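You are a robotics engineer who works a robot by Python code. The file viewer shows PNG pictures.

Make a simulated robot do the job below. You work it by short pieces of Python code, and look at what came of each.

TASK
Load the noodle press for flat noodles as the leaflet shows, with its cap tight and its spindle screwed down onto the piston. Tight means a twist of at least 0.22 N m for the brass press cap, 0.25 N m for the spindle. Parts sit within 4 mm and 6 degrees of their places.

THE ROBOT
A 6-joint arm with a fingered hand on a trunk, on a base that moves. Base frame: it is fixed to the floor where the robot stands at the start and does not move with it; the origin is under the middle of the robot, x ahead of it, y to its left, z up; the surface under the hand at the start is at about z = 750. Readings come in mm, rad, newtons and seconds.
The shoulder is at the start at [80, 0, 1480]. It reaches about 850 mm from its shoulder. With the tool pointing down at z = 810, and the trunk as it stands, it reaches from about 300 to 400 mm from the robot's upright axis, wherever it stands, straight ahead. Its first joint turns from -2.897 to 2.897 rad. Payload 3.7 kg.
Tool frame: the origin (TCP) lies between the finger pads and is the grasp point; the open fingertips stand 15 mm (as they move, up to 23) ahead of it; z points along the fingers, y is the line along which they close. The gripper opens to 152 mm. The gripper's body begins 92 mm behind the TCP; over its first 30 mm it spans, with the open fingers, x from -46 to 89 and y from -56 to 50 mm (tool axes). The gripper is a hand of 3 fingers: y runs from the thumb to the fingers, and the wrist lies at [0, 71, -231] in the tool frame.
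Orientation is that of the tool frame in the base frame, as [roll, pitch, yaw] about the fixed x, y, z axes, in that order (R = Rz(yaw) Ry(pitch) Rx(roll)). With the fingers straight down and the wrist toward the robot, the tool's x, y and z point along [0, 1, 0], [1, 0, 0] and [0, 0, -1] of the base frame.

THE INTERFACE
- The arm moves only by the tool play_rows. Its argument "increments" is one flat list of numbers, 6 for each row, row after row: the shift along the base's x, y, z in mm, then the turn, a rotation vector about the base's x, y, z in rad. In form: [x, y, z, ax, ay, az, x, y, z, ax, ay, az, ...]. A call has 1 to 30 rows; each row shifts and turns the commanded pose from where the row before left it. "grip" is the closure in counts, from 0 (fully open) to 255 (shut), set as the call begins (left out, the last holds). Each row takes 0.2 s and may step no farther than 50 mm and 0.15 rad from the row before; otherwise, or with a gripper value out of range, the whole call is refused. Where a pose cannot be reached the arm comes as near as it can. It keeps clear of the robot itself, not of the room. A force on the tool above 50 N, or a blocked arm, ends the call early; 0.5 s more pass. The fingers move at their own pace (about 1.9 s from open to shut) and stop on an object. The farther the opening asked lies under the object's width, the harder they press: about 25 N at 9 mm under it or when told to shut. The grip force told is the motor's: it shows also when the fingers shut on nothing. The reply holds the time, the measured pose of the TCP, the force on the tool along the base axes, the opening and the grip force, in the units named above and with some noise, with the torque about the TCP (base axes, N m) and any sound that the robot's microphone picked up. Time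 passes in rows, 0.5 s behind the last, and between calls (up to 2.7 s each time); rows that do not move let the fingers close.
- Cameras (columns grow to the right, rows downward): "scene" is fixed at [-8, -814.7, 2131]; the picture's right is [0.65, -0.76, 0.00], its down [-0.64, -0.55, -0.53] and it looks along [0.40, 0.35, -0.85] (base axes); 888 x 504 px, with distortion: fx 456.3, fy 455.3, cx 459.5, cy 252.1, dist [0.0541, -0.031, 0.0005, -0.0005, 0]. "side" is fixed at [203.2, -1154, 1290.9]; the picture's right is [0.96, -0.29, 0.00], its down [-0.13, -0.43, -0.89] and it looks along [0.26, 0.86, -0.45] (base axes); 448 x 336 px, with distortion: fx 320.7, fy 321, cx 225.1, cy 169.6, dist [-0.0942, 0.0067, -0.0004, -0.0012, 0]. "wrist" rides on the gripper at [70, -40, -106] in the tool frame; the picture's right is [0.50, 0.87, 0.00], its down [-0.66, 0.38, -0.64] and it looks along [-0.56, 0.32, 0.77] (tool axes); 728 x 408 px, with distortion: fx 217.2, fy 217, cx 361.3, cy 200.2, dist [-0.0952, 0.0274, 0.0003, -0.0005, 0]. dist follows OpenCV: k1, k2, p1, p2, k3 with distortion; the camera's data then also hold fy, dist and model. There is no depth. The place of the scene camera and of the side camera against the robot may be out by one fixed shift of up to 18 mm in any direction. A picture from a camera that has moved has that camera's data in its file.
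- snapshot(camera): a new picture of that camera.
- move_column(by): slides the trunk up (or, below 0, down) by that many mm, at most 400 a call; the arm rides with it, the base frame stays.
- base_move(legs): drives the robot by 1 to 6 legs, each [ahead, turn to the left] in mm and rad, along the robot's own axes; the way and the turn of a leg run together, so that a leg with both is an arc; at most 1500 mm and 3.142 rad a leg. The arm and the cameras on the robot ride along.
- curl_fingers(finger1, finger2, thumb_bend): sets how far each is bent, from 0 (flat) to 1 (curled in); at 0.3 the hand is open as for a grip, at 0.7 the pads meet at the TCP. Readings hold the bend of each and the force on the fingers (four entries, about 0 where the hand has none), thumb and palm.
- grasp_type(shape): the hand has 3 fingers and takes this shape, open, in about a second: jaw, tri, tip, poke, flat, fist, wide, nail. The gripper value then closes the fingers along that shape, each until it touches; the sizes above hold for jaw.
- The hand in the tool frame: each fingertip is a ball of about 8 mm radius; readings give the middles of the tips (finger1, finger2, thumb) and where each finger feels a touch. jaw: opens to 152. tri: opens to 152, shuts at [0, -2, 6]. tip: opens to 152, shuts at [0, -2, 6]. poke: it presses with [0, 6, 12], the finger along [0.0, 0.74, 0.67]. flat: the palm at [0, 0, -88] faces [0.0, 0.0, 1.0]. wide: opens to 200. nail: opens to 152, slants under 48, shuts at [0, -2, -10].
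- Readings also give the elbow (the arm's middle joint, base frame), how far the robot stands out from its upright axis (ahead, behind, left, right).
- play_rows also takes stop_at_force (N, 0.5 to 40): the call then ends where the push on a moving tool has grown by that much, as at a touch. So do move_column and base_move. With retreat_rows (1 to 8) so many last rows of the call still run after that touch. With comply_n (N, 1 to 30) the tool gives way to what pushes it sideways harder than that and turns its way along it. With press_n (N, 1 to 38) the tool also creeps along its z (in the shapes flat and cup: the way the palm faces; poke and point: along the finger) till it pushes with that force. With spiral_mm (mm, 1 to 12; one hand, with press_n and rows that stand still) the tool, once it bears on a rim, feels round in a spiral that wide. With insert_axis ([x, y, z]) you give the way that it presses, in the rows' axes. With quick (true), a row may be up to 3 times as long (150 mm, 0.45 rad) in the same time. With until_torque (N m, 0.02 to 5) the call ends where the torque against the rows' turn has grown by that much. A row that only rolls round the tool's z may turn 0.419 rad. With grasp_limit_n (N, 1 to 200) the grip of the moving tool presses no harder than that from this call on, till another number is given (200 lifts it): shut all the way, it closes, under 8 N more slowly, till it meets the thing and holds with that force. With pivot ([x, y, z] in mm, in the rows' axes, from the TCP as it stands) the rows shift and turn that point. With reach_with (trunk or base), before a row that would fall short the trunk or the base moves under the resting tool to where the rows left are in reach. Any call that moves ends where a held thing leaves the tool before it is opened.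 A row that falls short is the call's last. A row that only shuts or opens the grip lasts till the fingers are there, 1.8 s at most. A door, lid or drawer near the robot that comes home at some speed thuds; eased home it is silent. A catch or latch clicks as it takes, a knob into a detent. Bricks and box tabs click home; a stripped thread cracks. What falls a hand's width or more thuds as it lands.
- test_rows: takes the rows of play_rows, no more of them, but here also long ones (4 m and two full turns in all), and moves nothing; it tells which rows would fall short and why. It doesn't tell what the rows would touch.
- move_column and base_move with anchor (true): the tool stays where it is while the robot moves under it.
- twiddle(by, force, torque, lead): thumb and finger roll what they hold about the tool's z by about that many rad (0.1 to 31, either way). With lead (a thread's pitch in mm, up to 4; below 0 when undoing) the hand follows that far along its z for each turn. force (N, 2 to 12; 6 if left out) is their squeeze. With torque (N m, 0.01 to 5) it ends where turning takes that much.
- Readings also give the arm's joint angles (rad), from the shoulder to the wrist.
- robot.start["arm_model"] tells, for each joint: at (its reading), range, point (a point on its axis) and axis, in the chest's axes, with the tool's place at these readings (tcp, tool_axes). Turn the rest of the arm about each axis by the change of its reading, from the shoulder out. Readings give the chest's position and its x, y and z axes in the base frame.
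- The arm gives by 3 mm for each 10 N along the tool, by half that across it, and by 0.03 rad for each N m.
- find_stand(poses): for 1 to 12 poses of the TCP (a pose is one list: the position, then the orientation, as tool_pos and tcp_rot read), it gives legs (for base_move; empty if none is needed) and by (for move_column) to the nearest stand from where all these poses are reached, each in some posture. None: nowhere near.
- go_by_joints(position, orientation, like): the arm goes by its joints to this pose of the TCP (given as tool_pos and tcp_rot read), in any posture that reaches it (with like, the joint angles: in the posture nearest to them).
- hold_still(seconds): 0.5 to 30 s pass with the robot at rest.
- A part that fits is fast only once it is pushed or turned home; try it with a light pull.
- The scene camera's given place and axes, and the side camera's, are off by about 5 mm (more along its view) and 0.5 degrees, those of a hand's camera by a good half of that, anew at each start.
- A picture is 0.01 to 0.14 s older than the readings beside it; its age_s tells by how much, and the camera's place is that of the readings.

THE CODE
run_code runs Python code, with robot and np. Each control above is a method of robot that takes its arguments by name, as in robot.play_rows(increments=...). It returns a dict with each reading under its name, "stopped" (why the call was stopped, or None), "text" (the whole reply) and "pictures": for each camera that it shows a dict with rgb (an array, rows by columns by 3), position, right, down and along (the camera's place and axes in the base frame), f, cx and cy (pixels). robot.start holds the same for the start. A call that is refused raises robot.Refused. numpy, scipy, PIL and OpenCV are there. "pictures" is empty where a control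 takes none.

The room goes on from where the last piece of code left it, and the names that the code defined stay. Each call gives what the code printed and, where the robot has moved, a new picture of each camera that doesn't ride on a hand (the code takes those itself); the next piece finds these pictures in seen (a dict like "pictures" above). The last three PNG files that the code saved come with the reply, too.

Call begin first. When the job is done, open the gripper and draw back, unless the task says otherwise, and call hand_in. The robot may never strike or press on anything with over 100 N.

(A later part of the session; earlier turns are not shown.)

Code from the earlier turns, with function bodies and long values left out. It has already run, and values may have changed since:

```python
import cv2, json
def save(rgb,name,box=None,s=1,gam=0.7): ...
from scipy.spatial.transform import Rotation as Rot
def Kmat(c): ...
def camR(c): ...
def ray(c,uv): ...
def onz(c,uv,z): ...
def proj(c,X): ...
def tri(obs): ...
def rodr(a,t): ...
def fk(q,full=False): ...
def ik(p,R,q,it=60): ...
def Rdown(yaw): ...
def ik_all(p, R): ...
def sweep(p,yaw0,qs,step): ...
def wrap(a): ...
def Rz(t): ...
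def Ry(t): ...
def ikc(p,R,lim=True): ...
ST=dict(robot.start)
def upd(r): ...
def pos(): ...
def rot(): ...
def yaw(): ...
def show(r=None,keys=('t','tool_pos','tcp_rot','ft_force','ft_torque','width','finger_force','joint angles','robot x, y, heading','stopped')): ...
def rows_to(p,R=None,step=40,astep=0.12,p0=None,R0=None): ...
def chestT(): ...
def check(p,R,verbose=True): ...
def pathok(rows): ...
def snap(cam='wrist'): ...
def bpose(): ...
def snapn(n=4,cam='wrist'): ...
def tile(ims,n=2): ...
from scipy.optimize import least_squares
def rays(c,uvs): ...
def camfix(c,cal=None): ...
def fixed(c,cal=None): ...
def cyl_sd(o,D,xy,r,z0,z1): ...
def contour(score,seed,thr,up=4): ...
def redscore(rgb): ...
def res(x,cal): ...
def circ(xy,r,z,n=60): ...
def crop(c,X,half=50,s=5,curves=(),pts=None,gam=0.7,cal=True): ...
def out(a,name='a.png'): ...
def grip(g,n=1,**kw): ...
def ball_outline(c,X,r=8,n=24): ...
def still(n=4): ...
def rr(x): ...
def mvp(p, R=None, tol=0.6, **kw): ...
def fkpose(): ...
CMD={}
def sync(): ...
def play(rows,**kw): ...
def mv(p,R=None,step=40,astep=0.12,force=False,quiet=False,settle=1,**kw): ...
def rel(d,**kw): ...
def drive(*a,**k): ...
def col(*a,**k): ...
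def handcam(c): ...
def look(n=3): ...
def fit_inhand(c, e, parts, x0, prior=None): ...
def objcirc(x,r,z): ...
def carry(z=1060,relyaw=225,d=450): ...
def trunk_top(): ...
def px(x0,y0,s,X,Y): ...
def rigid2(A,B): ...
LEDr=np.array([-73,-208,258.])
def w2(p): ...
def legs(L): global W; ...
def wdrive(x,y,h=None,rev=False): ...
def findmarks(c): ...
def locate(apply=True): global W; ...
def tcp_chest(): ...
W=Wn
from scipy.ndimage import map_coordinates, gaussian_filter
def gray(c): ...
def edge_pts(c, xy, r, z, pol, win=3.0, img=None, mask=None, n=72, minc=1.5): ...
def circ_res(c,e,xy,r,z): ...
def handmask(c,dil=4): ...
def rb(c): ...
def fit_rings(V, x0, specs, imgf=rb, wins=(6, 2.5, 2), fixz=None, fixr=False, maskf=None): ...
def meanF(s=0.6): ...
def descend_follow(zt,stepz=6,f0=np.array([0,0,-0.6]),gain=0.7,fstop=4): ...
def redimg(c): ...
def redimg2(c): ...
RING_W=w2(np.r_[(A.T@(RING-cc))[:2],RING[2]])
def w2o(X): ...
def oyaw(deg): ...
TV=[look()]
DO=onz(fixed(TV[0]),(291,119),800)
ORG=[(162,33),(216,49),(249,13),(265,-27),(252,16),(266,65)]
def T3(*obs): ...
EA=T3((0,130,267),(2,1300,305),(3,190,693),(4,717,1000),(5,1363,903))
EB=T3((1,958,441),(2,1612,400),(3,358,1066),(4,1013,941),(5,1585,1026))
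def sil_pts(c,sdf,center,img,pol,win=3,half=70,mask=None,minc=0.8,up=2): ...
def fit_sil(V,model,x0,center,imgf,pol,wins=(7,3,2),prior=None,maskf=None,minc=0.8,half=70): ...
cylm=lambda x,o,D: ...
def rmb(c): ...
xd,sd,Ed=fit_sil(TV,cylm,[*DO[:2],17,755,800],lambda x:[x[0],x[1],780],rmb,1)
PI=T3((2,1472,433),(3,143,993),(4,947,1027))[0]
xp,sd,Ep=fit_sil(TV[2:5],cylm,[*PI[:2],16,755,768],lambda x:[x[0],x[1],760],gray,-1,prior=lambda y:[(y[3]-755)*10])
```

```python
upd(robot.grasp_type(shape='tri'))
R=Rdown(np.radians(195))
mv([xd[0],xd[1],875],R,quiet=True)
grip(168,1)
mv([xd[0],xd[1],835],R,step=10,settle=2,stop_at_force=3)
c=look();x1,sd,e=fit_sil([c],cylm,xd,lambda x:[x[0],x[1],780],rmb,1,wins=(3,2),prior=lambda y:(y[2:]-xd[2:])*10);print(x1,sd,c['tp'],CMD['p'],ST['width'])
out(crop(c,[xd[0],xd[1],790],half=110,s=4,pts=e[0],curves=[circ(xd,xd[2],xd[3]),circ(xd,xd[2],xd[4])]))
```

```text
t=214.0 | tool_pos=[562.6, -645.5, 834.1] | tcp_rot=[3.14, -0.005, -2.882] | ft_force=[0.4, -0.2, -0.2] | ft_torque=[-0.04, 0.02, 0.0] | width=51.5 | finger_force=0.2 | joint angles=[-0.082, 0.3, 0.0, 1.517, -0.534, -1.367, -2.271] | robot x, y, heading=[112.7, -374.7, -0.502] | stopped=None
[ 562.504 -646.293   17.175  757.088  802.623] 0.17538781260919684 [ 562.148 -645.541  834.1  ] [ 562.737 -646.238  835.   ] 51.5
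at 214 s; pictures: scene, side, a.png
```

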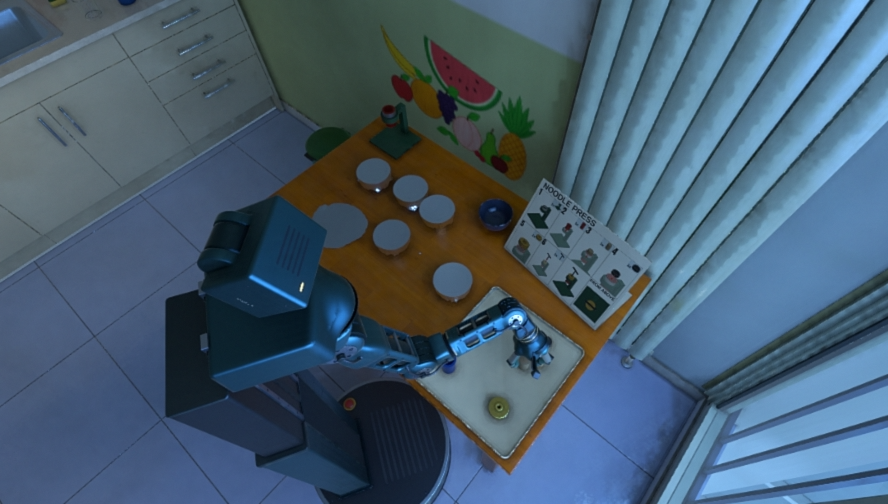

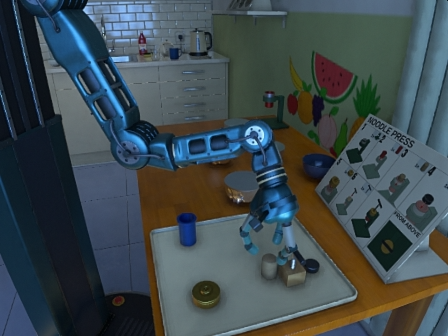

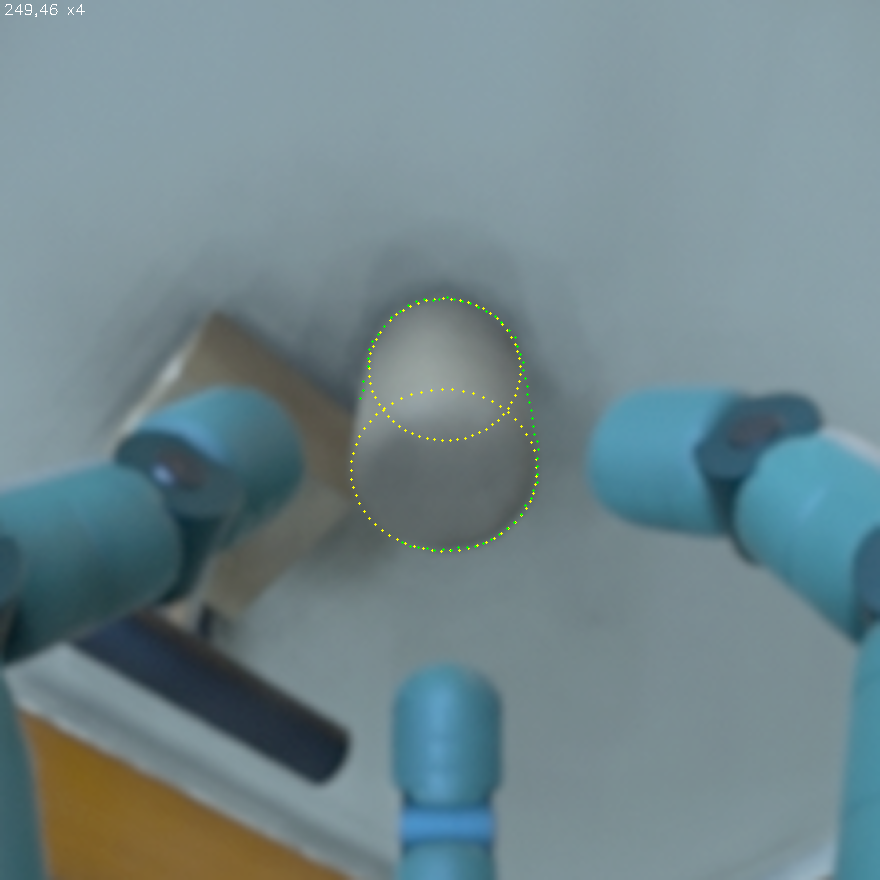

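```python
r=mv([xd[0]+0.2,xd[1]-0.4,801.5],R,step=5,settle=1,stop_at_force=2.5)
if not r['stopped']:
    grip(188,1);print(ST['width'],ST['fingertips'])
    r=grip(255,4,grasp_limit_n=5);print(r['text'])
    c=look();ims=[crop(c,(362,175),half=70,s=5)]
    rel([0,0,20],step=4,stop_at_force=3);print(meanF())
    c=look();ims.append(crop(c,(362,175),half=70,s=5));out(tile(ims,2))
```

```text
t=215.8 | tool_pos=[562.3, -645.4, 800.5] | tcp_rot=[3.139, -0.006, -2.882] | ft_force=[-0.3, -1.3, 0.6] | ft_torque=[0.0, -0.03, 0.0] | width=51.5 | finger_force=0.1 | joint angles=[-0.082, 0.297, 0.0, 1.398, -0.552, -1.262, -2.204] | robot x, y, heading=[112.7, -374.7, -0.502] | stopped=None
41.5 [[24.5, 14.1, 5.7], [-24.1, 14.8, 5.8], [-0.2, -28.4, 6.0]]
t: 218.1
tool_pos: [562.3, -645.4, 800.9]
tcp_rot: [3.139, -0.006, -2.882]
ft_force: [0.2, -0.6, -0.9]
mean force: [-0.02, -0.11, 0.31]
ft_torque: [-0.03, 0.03, 0.02]
width: 31.4
finger_force: 4.0
shape: tri
bend: [0.62, 0.63, 0.62]
finger forces: [3.0, 2.4, 0.1, 0.1, 3.4, 0.0]
fingertips: [[20.7, 12.1, 6.4], [-18.4, 10.6, 4.8], [0.6, -23.9, 6.1]]
touch: [[15.8, 8.4, 6.6], [-13.5, 8.3, 6.1], [0.2, -18.6, 5.8]]
joint angles: [-0.082, 0.297, 0.0, 1.4, -0.552, -1.262, -2.204]
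elbow: [304.7, -470.6, 1034.7]
joints allow a turn about the tool's z of: [5.411, -0.524]
trunk travel left (down, up): [-710.0, 130.0]
robot x, y, heading: [112.7, -374.7, -0.502]
stands out: [579.0, 268.0, 304.0, 304.0]
chest position: [114.5, -374.3, 1350.0]
chest axes: [[0.8739, -0.4862, 0.0], [0.4862, 0.8739, 0.0], [-0.0001, 0.0, 1.0]]
stops so far: 1
t=219.5 | tool_pos=[561.0, -647.8, 820.7] | tcp_rot=[3.139, -0.006, -2.882] | ft_force=[0.4, -0.7, -0.6] | ft_torque=[-0.01, 0.0, -0.02] | width=31.4 | finger_force=4.0 | joint angles=[-0.079, 0.298, 0.0, 1.473, -0.539, -1.325, -2.248] | robot x, y, heading=[112.7, -374.7, -0.502] | stopped=None
[-0.01  0.13 -0.61]
at 220 s; pictures: scene, side, a.png
```

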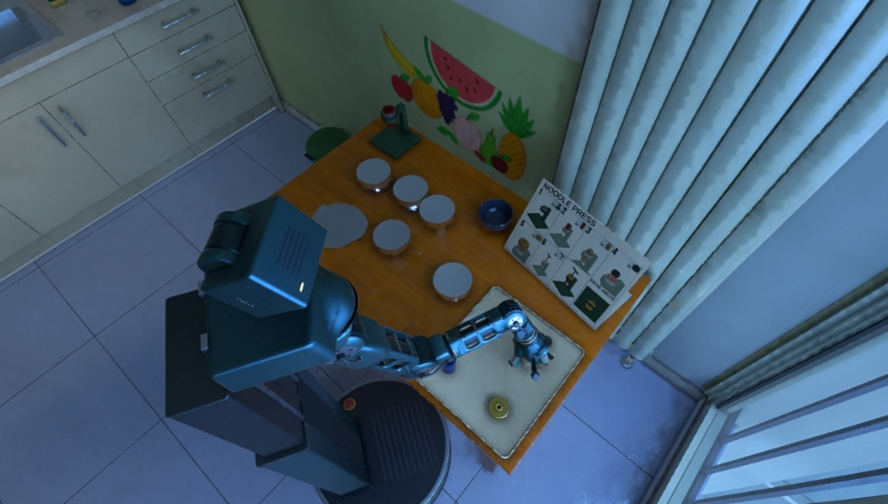

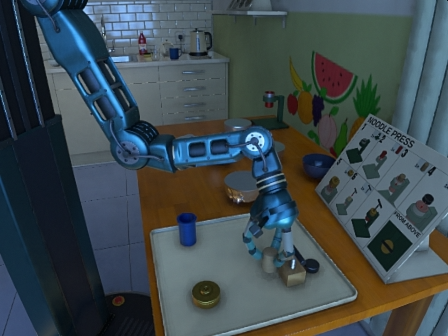

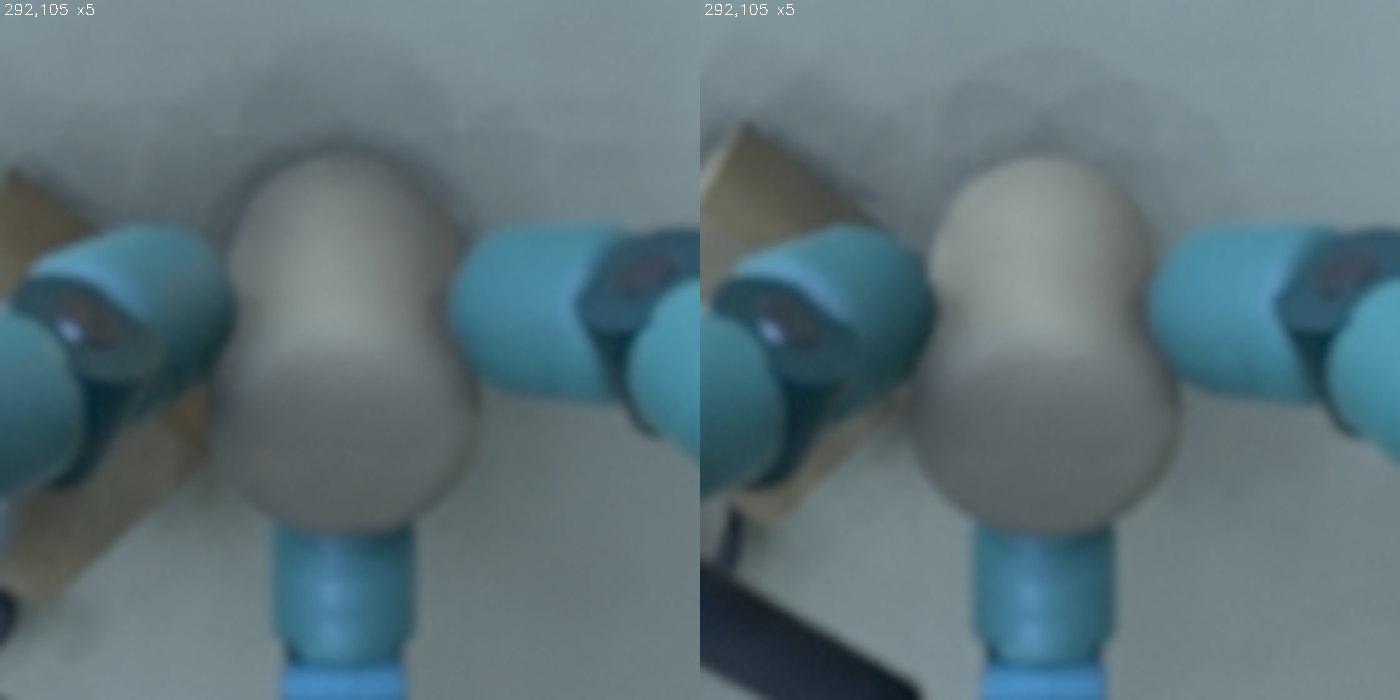

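```python
rel([0,0,70],step=15);rel([-60,40,10]);
def inhand_model(parts):
    def m(x,o,D):
        Ro=Rot.from_rotvec([x[3],x[4],0]).as_matrix();oo=Ro.T@(o-x[:3]);DD=D@Ro
        return np.min([cyl_sd(oo,DD,np.zeros(2),*p) for p in parts],0)
    return m
def bluemask(c,dil=3):
    a=c['rgb'].astype(float);m=((a[...,1]+a[...,2])/2-a[...,0])>0.38*(a[...,1]+a[...,2])/2
    return cv2.dilate(m.astype(np.uint8),np.ones((2*dil+1,)*2,np.uint8))>0
c=handcam(snapn(4));DH0=c
dm=inhand_model([(17.15,0,45.5)])
xdh,sd,e=fit_sil([c],dm,[0.5,0,-1.5,0,0],lambda x:x[:3]+[0,0,20],rmb,1,wins=(3,2),prior=lambda y:[(y[2]+1.6)*2],maskf=bluemask);print(xdh,sd,objcirc(xdh,0,47.5)[0])
out(crop(c,(362,175),half=70,s=5,pts=e[0],curves=[objcirc(xdh,17.15,0),objcirc(xdh,17.15,45.5)]))
trunk_top();carry()
def trip_out1():
    legs([[-230,0]])
    wdrive(-140,150);locate()
trip_out1()
```

```text
t=221.8 | tool_pos=[562.2, -646.6, 891.5] | tcp_rot=[3.139, -0.006, -2.882] | ft_force=[0.4, 0.3, 0.4] | ft_torque=[0.0, -0.01, 0.0] | width=32.0 | finger_force=4.9 | joint angles=[-0.077, 0.337, 0.0, 1.682, -0.52, -1.539, -2.375] | robot x, y, heading=[112.7, -374.7, -0.502] | stopped=None
t=223.7 | tool_pos=[503.6, -605.8, 901.9] | tcp_rot=[3.139, -0.006, -2.882] | ft_force=[0.2, 0.2, -0.5] | ft_torque=[-0.01, 0.01, -0.03] | width=31.9 | finger_force=4.3 | joint angles=[-0.115, 0.164, 0.0, 1.984, -0.541, -1.667, -2.412] | robot x, y, heading=[112.7, -374.7, -0.502] | stopped=None
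[ 0.709 -1.054 -1.55  -0.017 -0.024] 0.14254216039103082 [-0.435 -0.249 45.929]
t=225.8 | tool_pos=[505.2, -607.1, 1030.2] | chest position=[114.4, -374.1, 1479.9] | stopped=None
t=226.9 | tool_pos=[507.2, -593.4, 1061.2] | tcp_rot=[-3.14, 0.003, -2.861] | ft_force=[-0.4, -0.1, -0.4] | ft_torque=[0.0, -0.02, 0.04] | width=31.7 | finger_force=3.3 | joint angles=[-0.152, 0.19, 0.0, 2.075, -0.553, -1.766, -2.457] | robot x, y, heading=[112.7, -374.7, -0.502] | stopped=None
legs [[-230, 0]] cmd [-150.112 -269.354   -0.532] odo [-144.408 -270.097   -0.535] None width 32.0
legs [[0.0, 2.087], [419.788, 0.0]] cmd [-140.     150.       1.554] odo [-121.48   147.11     1.522] None width 32.5
marks [array([303.833, 370.167]), array([222.513, 446.212])]
W [-130.74   148.555    1.538] -> [-182.707  133.771    1.574] dist 380.4502291049474
at 238 s; pictures: scene, side, a.png
```

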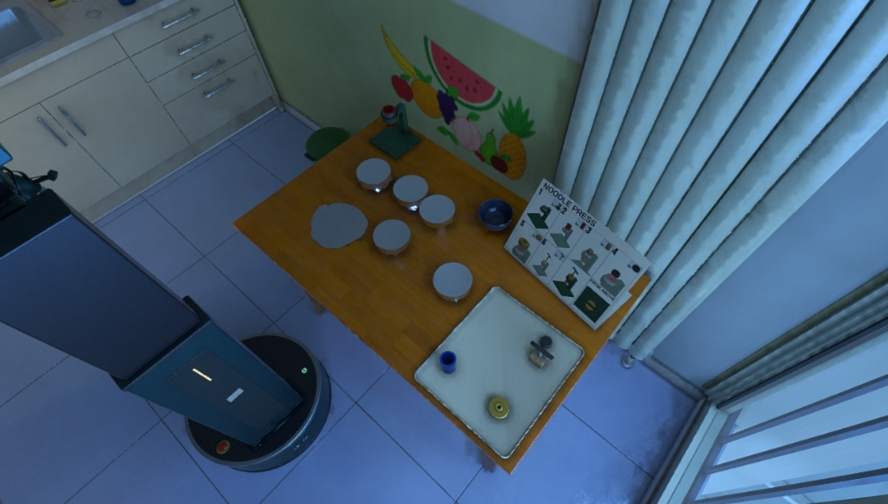

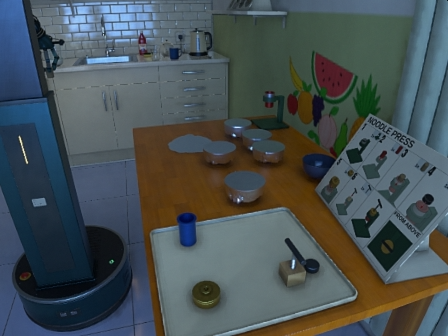

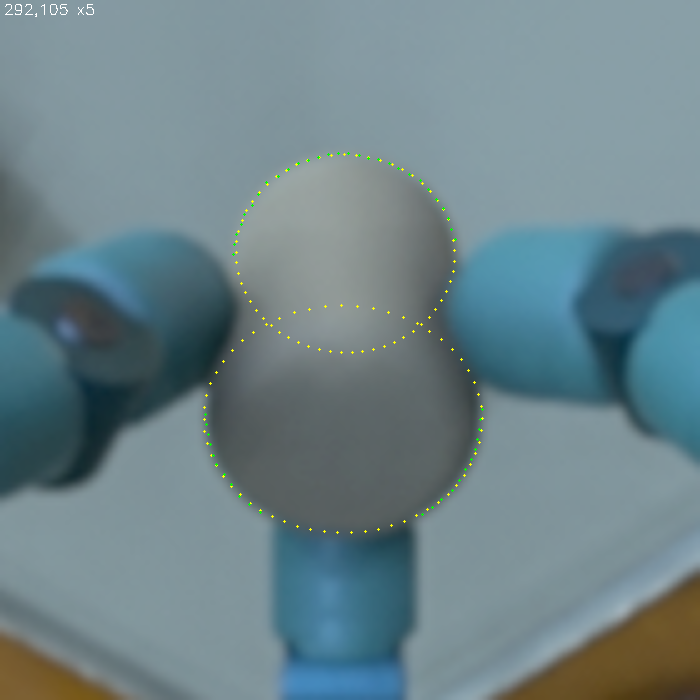

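```python
r=grip(255,3,grasp_limit_n=7);print(r['width'],r['finger forces'])
def trip_out2():
    wdrive(-120,690);locate()
    wdrive(260,830)
    c=snap('scene');m=findmarks(c);print(m)
    if m[0] is not None: print('LED',onz(c,m[0],258),w2(LEDr))
    print('TCP px',proj(c,w2(tcp_chest())),proj(snap('side'),w2(tcp_chest())))
    return c,m
c,m=trip_out2()
out(tile([crop(c,w2(tcp_chest()),half=40,s=8,cal=False,curves=[[w2(tcp_chest())]]),crop(snap('side'),w2(tcp_chest()),half=40,s=8,cal=False,curves=[[w2(tcp_chest())]])],2))
```

```text
32.4 [3.8, 3.9, 0.0, 0.0, 4.1, 0.1]
legs [[0.0, -0.116], [559.753, 0.0]] cmd [-120.     690.       1.459] odo [-116.434  695.632    1.455] None width 32.0
marks [array([238.5, 285.5]), array([155.406, 340.203])]
W [-118.217  692.816    1.457] -> [-114.692  692.877    1.47 ] dist 382.3542048377373
legs [[0.0, -1.119], [398.995, 0.0]] cmd [260.    830.      0.351] odo [247.909 843.35    0.394] None width 33.1
[None, None]
TCP px [[220.041  28.609]] [[199.501  50.66 ]]
at 250 s; pictures: scene, side, a.png
```

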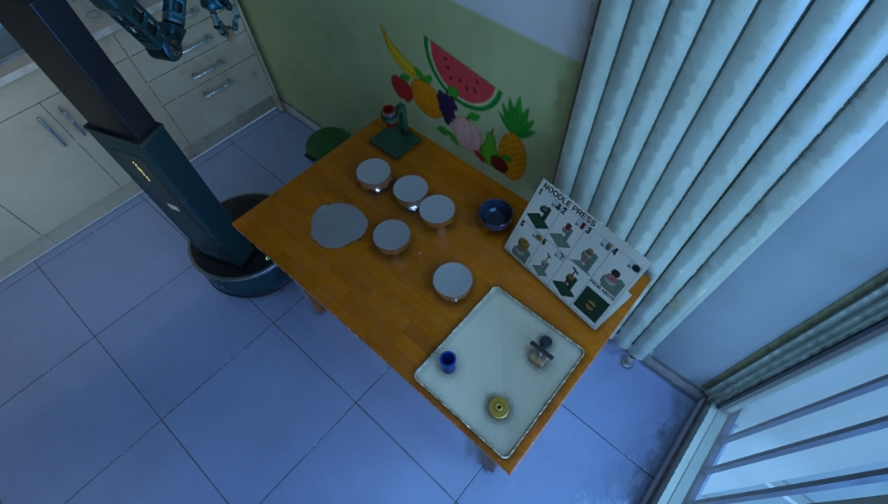

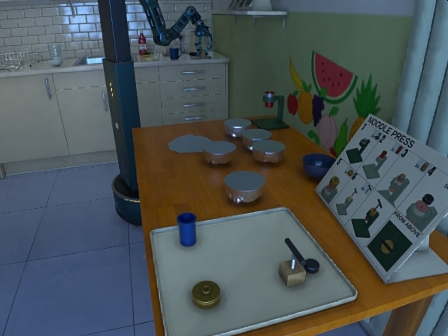

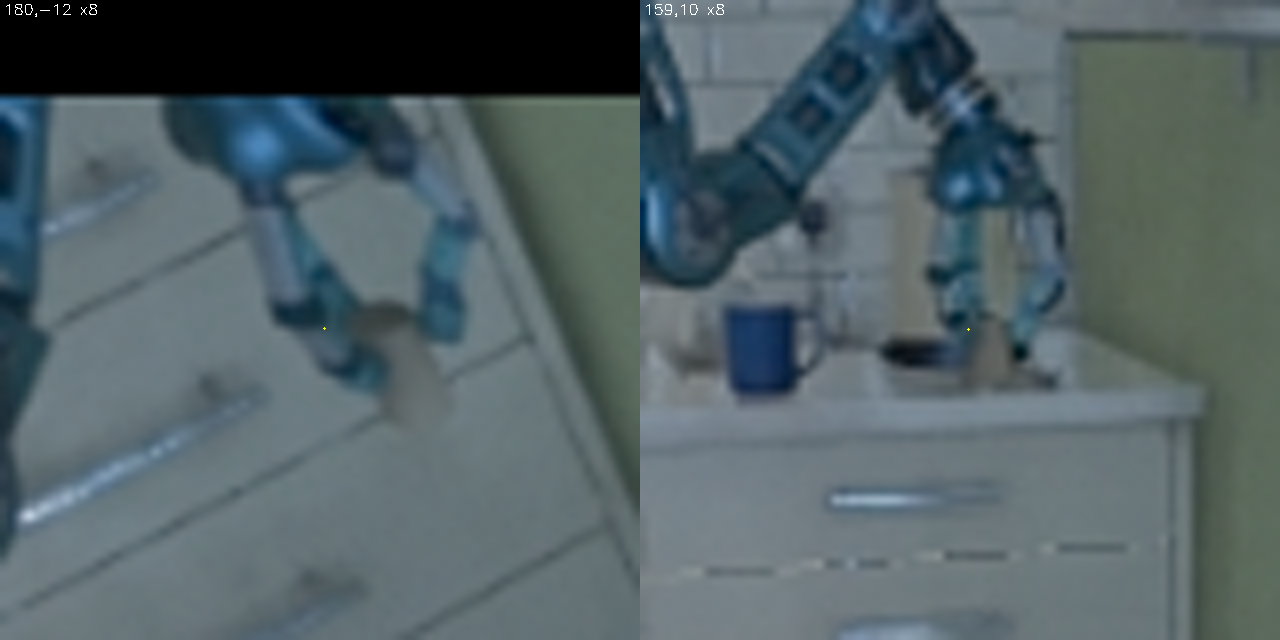

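```python
def fix_by_tcp(us,ud=None):
    global W
    X=onz(snap('scene'),us,pos()[2]);print('tcp seen',X,'pred',w2(tcp_chest()))
    d=X[:2]-w2(tcp_chest())[:2];f=np.array([np.cos(W[2]),np.sin(W[2])]);l=np.array([-f[1],f[0]])
    W[:2]+=f*(d@f)*0.6+l*(d@l)*0.45;W[2]+=(d@l)*0.55/450;print(W)
fix_by_tcp((228,28.6))
wdrive(478,660,np.radians(-41))
c=look();save(c['rgb'],'a.png',None,2)
print(w2o(RING_W),proj(fixed(c),w2o(RING_W)))
```

```text
tcp seen [ 694.329  975.754 1060.2  ] pred [ 674.115  998.58  1060.2  ]
[264.521 826.978   0.337]
legs [[0.0, -1.001], [271.026, 0.0], [0.0, -0.052]] cmd [478.    660.     -0.716] odo [474.018 670.98   -0.695] None width 32.4
[1005.223  349.007  918.951] [[287.183 124.329]]
at 255 s; pictures: scene, side, a.png
```

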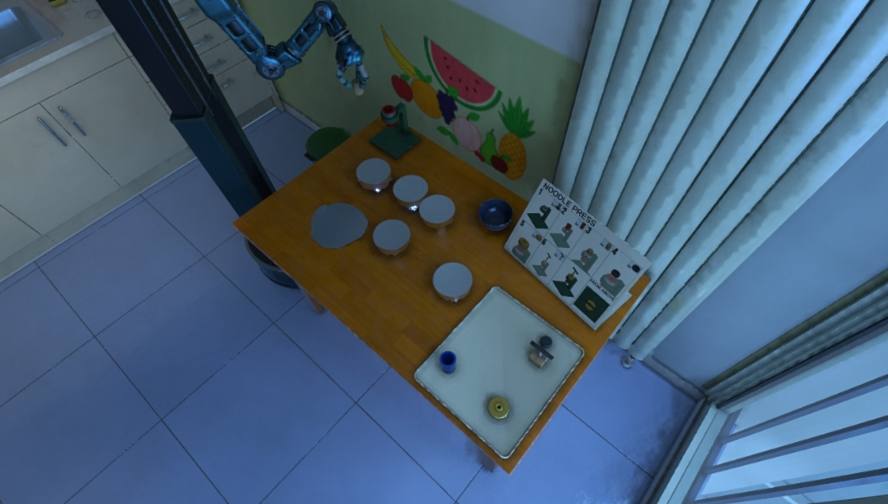

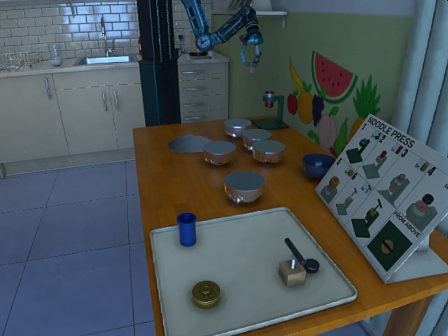

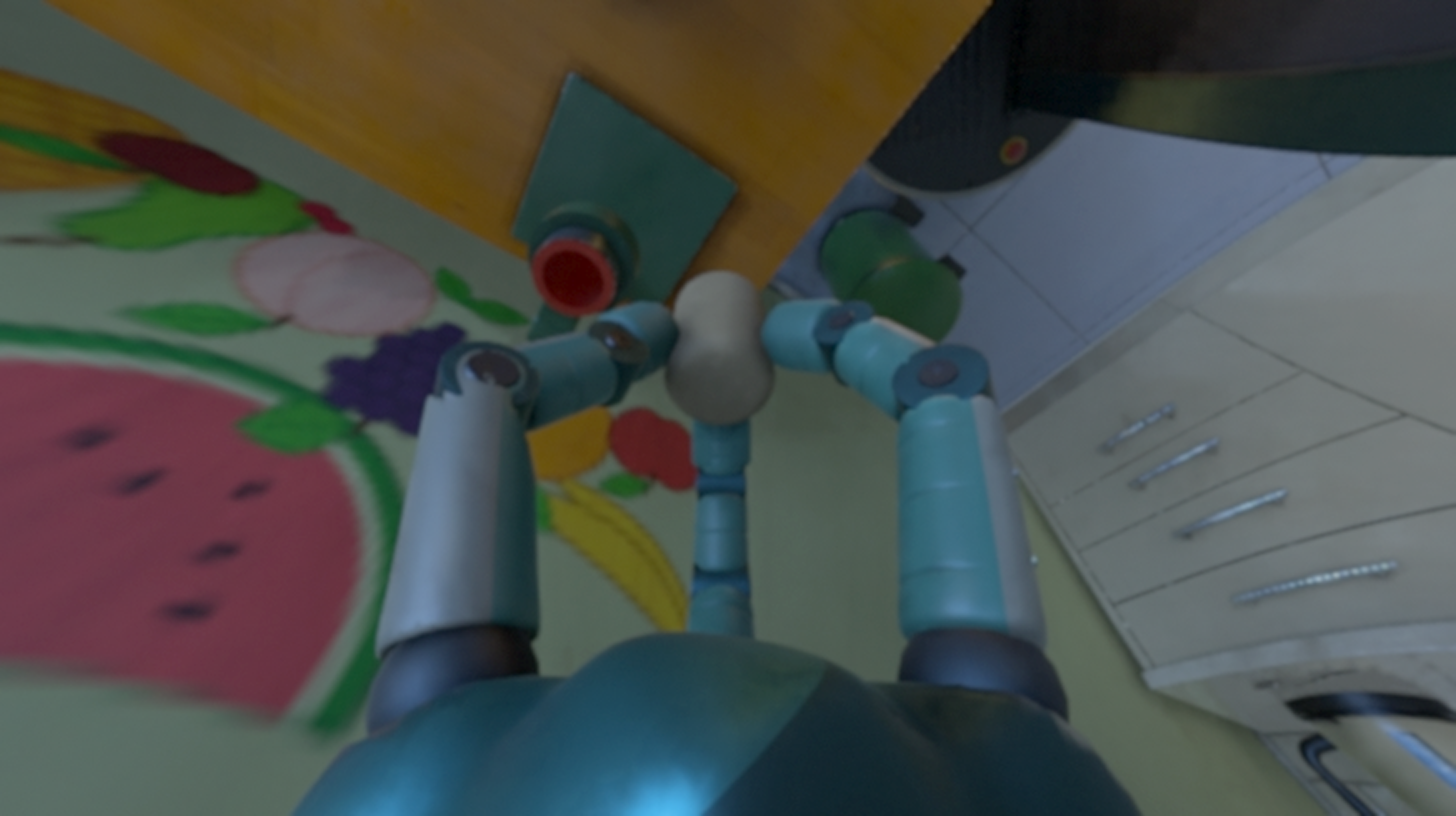

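```python
ZF=921.5
def fit_flange(V,x0,wins=(4,2.5),fixz=ZF):
    xi,sd,E1=fit_rings(V,x0,[(18.7,-1,0)],imgf=redimg2,wins=wins,fixz=fixz)
    xo,sd2,E2=fit_rings(V,x0,[(25.3,1,0)],imgf=lambda c:redscore(c['rgb']),wins=wins,fixz=fixz)
    print('inner',xi,round(sd,2),'outer',xo,round(sd2,2));return (xi[:3]+xo[:3])/2
FL=onz(fixed(c),(287,138.5),ZF);cc,A=chestT();print(FL,A.T@(FL-cc))
def wyaw(deg): return Rdown(oyaw(deg))
FV=[]
for yw,off,z in ((165,50,1010),(200,50,1010),(200,32,990)):
    R=wyaw(yw);p=FL-R@np.array([0.866*off,-0.5*off,0]);p[2]=z
    mv(p,R,settle=2,quiet=True);v=look();FV.append(v);fit_flange([v],FL,wins=(6,3,2.5))
FL2=fit_flange(FV,FL,wins=(6,3,2.5),fixz=None);FL=fit_flange(FV[1:],FL,wins=(6,3,2.5))
ch=handcam(FV[-1])
xdh2,sd,e=fit_sil([ch],dm,xdh,lambda x:x[:3]+[0,0,20],gray,1,wins=(3,2),prior=lambda y:[(y[2]+1.6)*2],maskf=bluemask);print(xdh2,sd,objcirc(xdh2,0,47.5)[0])
out(tile([crop(v,FL,half=60,s=5,curves=[circ(FL,25,ZF),circ(FL,18.7,ZF)]) for v in FV]+[crop(ch,(362,175),half=60,s=5,pts=e[0],curves=[objcirc(xdh,17.15,0),objcirc(xdh,17.15,45.5)])],2))
```

```text
[1020.443  356.581  921.5  ] [ 544.666    2.323 -558.769]
inner [1023.236  354.687  921.5     18.819] 0.14 outer [1023.214  354.895  921.5     25.546] 0.1
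inner [1022.336  355.814  921.5     18.863] 0.12 outer [1022.515  355.987  921.5     25.495] 0.09
inner [1021.987  356.134  921.5     18.825] 0.2 outer [1022.021  356.302  921.5     25.453] 0.16
inner [1021.046  354.24   932.699   17.772] 0.23 outer [1021.384  354.671  930.079   24.379] 0.27
inner [1022.18   355.965  921.5     18.853] 0.21 outer [1022.298  356.13   921.5     25.462] 0.21
[ 2.374  2.404 -1.601  0.097 -0.046] 0.09353693117499838 [ 0.181 -2.206 45.624]
at 260 s; pictures: scene, side, a.png
```

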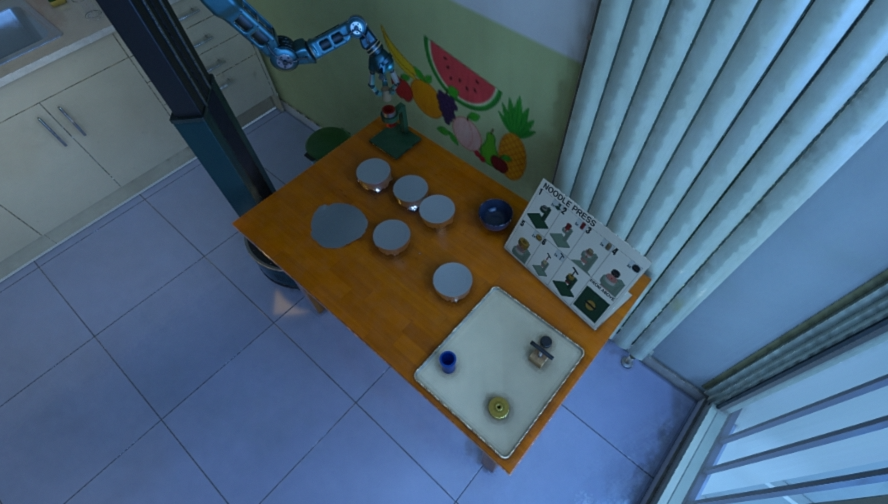

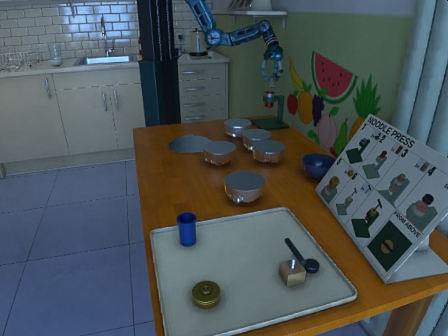

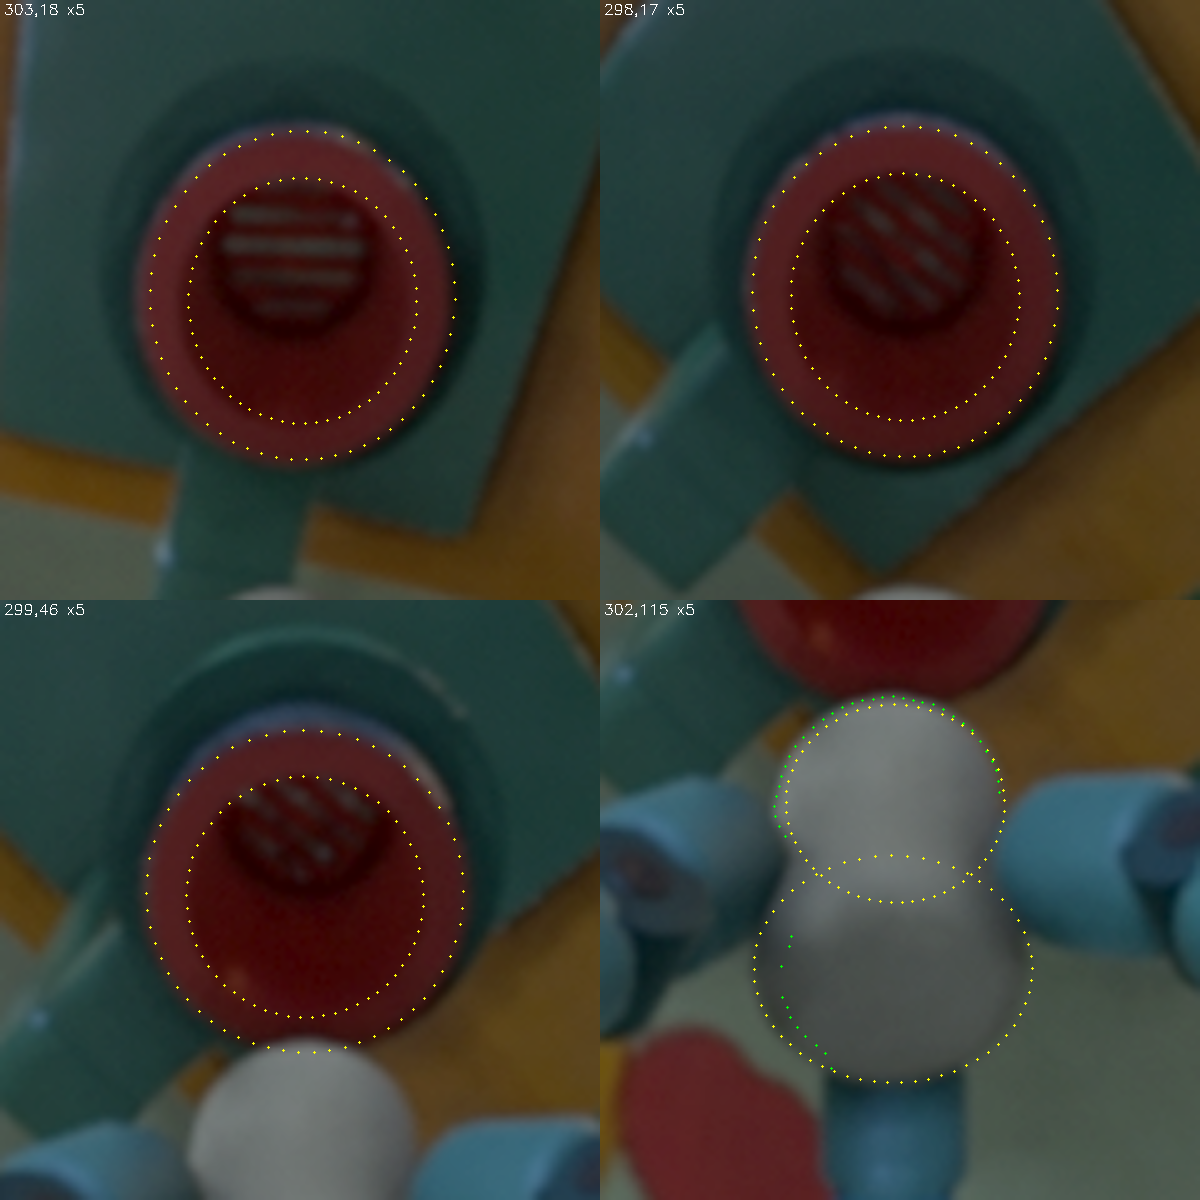

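```python
DB=np.array([0.1,-1.4,46.0]);R=wyaw(200)
mv(FL+[0,0,16]-R@DB,R,step=10,settle=2);c1=look();f1=fit_flange([c1],FL)
mv(FL+[0,0,4]-R@DB,R,step=4,settle=2,stop_at_force=3);c2=look();f2_=fit_flange([c2],FL)
print(c1['tp']+c1['tR']@DB,c2['tp']+c2['tR']@DB)
out(tile([crop(v,FL,half=50,s=7,curves=[circ(FL,25.3,ZF),circ(FL,18.7,ZF),circ(v['tp']+v['tR']@DB,17.15,(v['tp']+v['tR']@DB)[2]+2)]) for v in (c1,c2)],2))
```

```text
t=261.9 | tool_pos=[1022.2, 355.7, 983.5] | tcp_rot=[3.14, -0.004, -2.766] | ft_force=[-1.2, 0.1, -1.0] | ft_torque=[0.03, 0.02, -0.01] | width=32.0 | finger_force=5.1 | joint angles=[-0.094, 0.34, 0.0, 1.536, -0.398, -1.3, -2.534] | robot x, y, heading=[590.9, 696.8, -0.677] | stopped=None
inner [1022.599  355.5    921.5     18.934] 0.25 outer [1022.181  355.069  921.5     25.307] 0.25
t=263.6 | tool_pos=[1020.9, 357.1, 971.9] | tcp_rot=[3.14, -0.004, -2.766] | ft_force=[-0.6, -0.4, -0.9] | ft_torque=[-0.01, 0.0, -0.02] | width=31.8 | finger_force=4.9 | joint angles=[-0.096, 0.333, 0.0, 1.501, -0.403, -1.262, -2.517] | robot x, y, heading=[590.9, 696.8, -0.677] | stopped=None
inner [1022.492  357.353  921.5     20.149] 0.45 outer [1021.912  355.237  921.5     24.606] 0.16
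[1022.254  355.034  937.301] [1022.029  355.914  925.547]
at 264 s; pictures: scene, side, a.png
```

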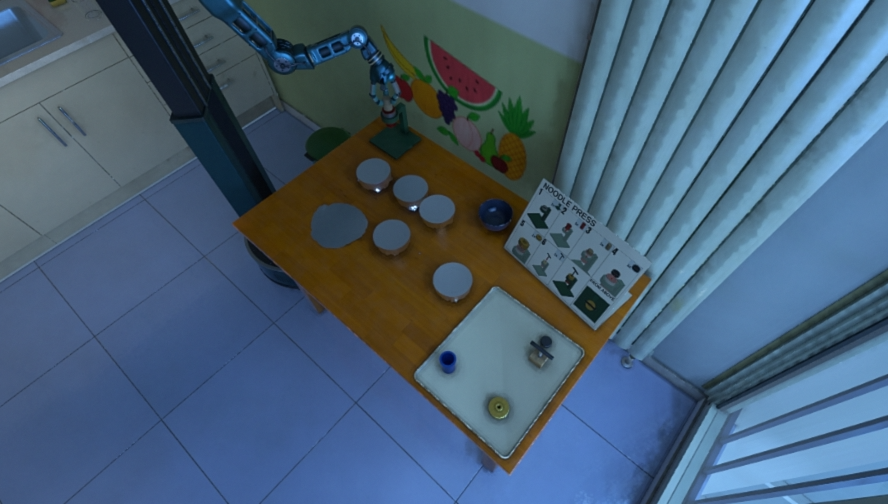

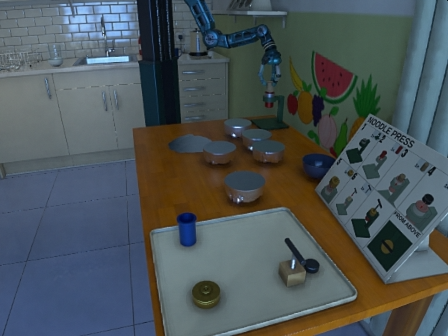

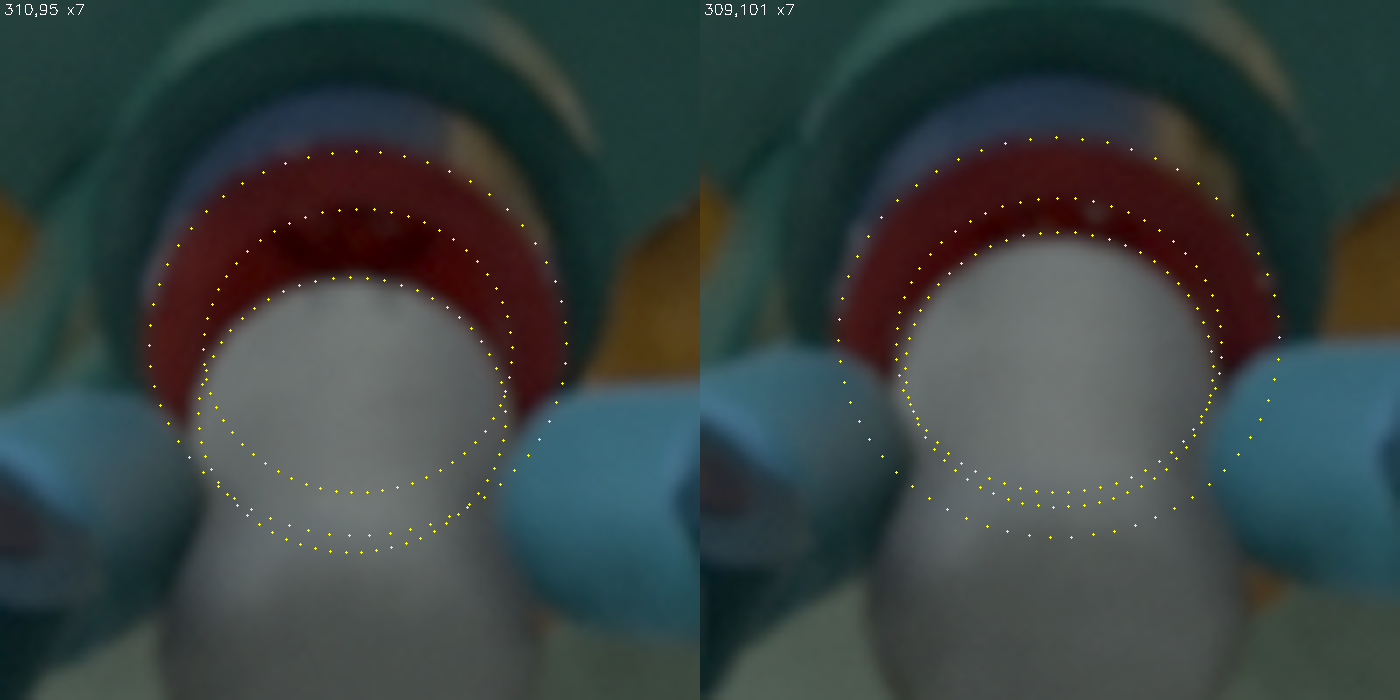

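```python
r=descend_follow(938,stepz=5,f0=np.array([0,0,-0.6]),fstop=2.5)
print(meanF())
c=look();out(crop(c,FL,half=70,s=5))
```

```text
[-0.09  0.14  0.19] [1021.816  357.386  966.5  ] None
[ 0.11 -0.36  0.12] [1021.893  357.134  961.5  ] None
[-0.11 -0.14  0.16] [1021.893  357.134  956.5  ] None
[-0.21 -0.16 -0.17] [1021.893  357.134  951.5  ] None
[-0.16 -0.29 -0.13] [1021.781  356.931  946.5  ] None
[ 0.13 -0.36 -0.08] [1021.872  356.679  941.5  ] None
[0.26 0.09 0.04] [1021.872  356.679  938.   ] None
[0.07 0.27 0.6 ]
at 277 s; pictures: scene, side, a.png
```

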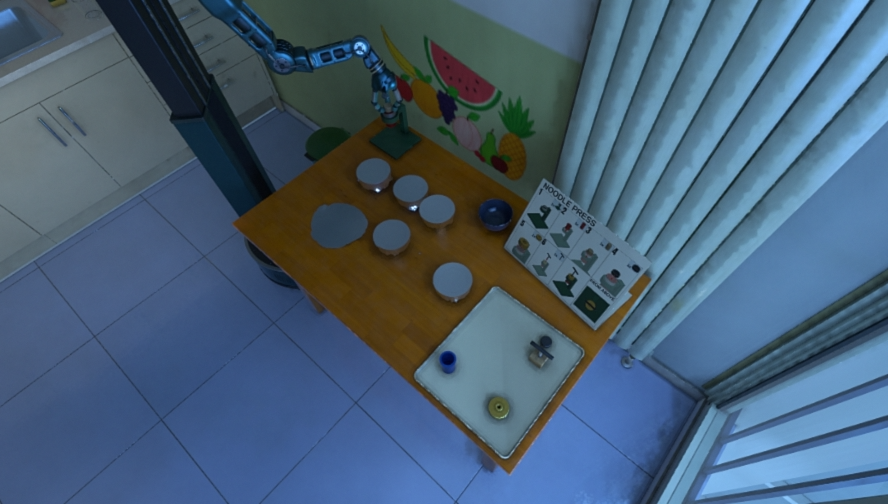

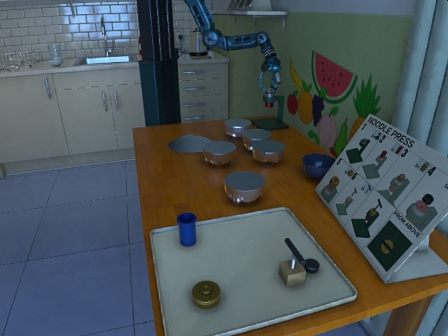

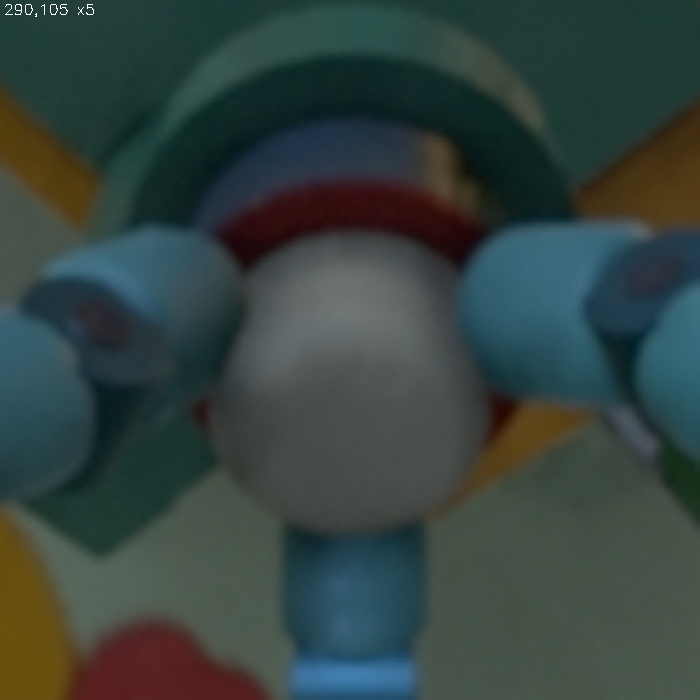

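```python
for g in (190,170,120):
    r=grip(g,2);show(r,('width','finger_force','ft_force','stopped'))
c=look();ims=[crop(c,FL,half=60,s=5)]
mv([FL[0],FL[1],965],step=10,quiet=True);c=look();ims.append(crop(c,FL,half=60,s=5));DV=[c]
for yw in (200,160):
    R=wyaw(yw);p=FL-R@np.array([55,-32,0]);p[2]=975
    mv(p,R,settle=2,quiet=True);c=look();DV.append(c);ims.append(crop(c,FL,half=60,s=5))
out(tile(ims,2))
```

```text
width=37.4 | finger_force=0.1 | ft_force=[-0.1, 0.0, 0.0] | stopped=None
width=50.9 | finger_force=0.0 | ft_force=[0.6, 0.3, 0.1] | stopped=None
width=79.7 | finger_force=0.1 | ft_force=[0.2, -0.3, 0.7] | stopped=None
at 285 s; pictures: scene, side, a.png
```

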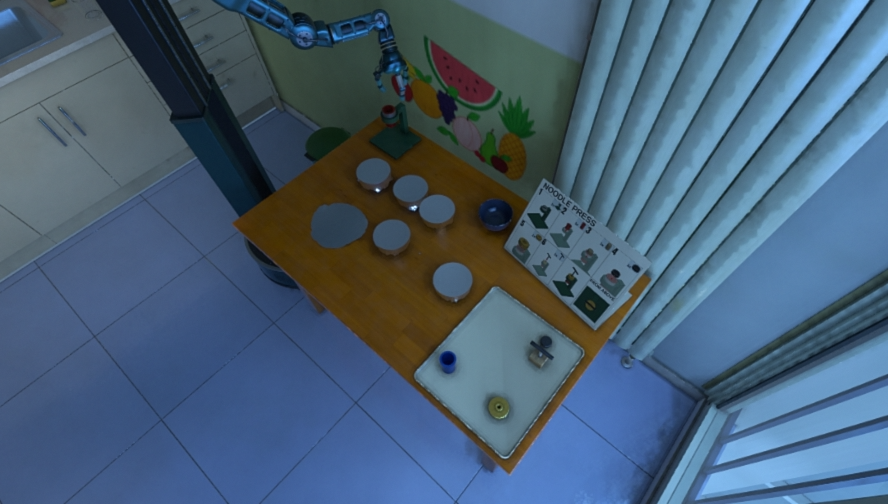

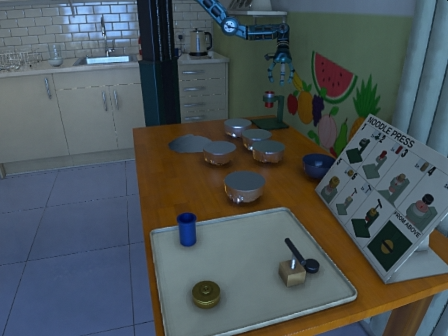

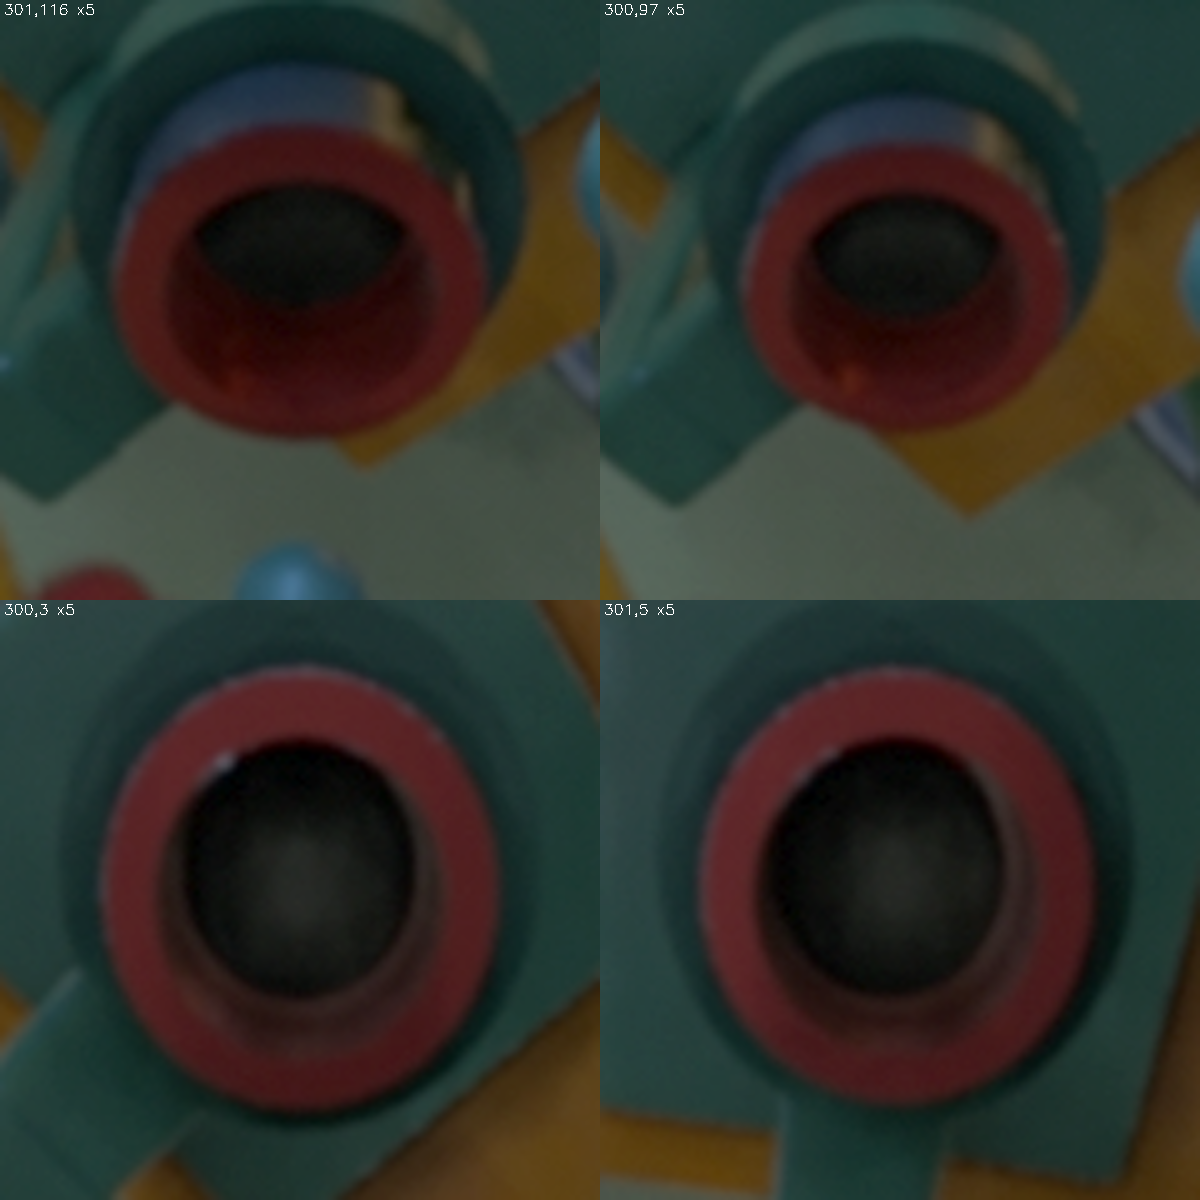

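```python
def fixW_by_stand():
    global W
    cc,A=chestT();q=A.T@(FL-cc);d=RING_W[:2]-w2(np.r_[q[:2],0])[:2];print('stand fix',d);W[:2]+=d
def trip_back(tx=50,ty=-385,th=-30):
    mv([*CMD['p'][:2],1060],quiet=True);carry()
    legs([[-280,0]])
    wdrive(-140,720,rev=True)
    c=snap('scene');m=findmarks(c)
    if m[0] is not None:
        d=(onz(c,m[0],258)-w2(LEDr))[:2];print('LED fix',d)
        if np.linalg.norm(d)<70: W[:2]+=d
    wdrive(-150,100);locate()
    wdrive(tx,ty,np.radians(th))
fixW_by_stand()
trip_back(70,-400,-28)
col(-130)
c=look();save(c['rgb'],'a.png',None,2)
```

```text
stand fix [-13.497  -6.87 ]
t=287.7 | tool_pos=[946.3, 415.1, 1059.0] | tcp_rot=[3.14, 0.004, -3.027] | ft_force=[-0.5, 0.2, 0.0] | ft_torque=[0.03, -0.01, -0.03] | width=79.8 | finger_force=0.0 | joint angles=[-0.155, 0.19, 0.0, 2.068, -0.555, -1.763, -2.45] | robot x, y, heading=[590.9, 696.8, -0.677] | stopped=None
legs [[-280, 0]] cmd [249.271 840.083  -0.705] odo [253.713 836.249  -0.702] None width 79.8
legs [[0.0, 0.997], [-408.937, 0.0]] cmd [-140.     720.       0.293] odo [-136.83   734.898    0.264] None width 79.8
LED fix [12.424 29.996]
legs [[0.0, -1.886], [657.883, 0.0]] cmd [-150.     100.      -1.607] odo [-143.913  105.242   -1.594] None width 79.8
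marks [None, array([289.972, 353.213])]
legs [[0.0, 0.437], [547.447, 0.0], [0.0, 0.675]] cmd [  70.    -400.      -0.489] odo [  61.628 -396.835   -0.528] None width 79.8
t=312.2 | tool_pos=[600.1, -610.3, 928.3] | chest position=[204.9, -392.7, 1349.0] | stopped=None
at 312 s; pictures: scene, side, a.png
```

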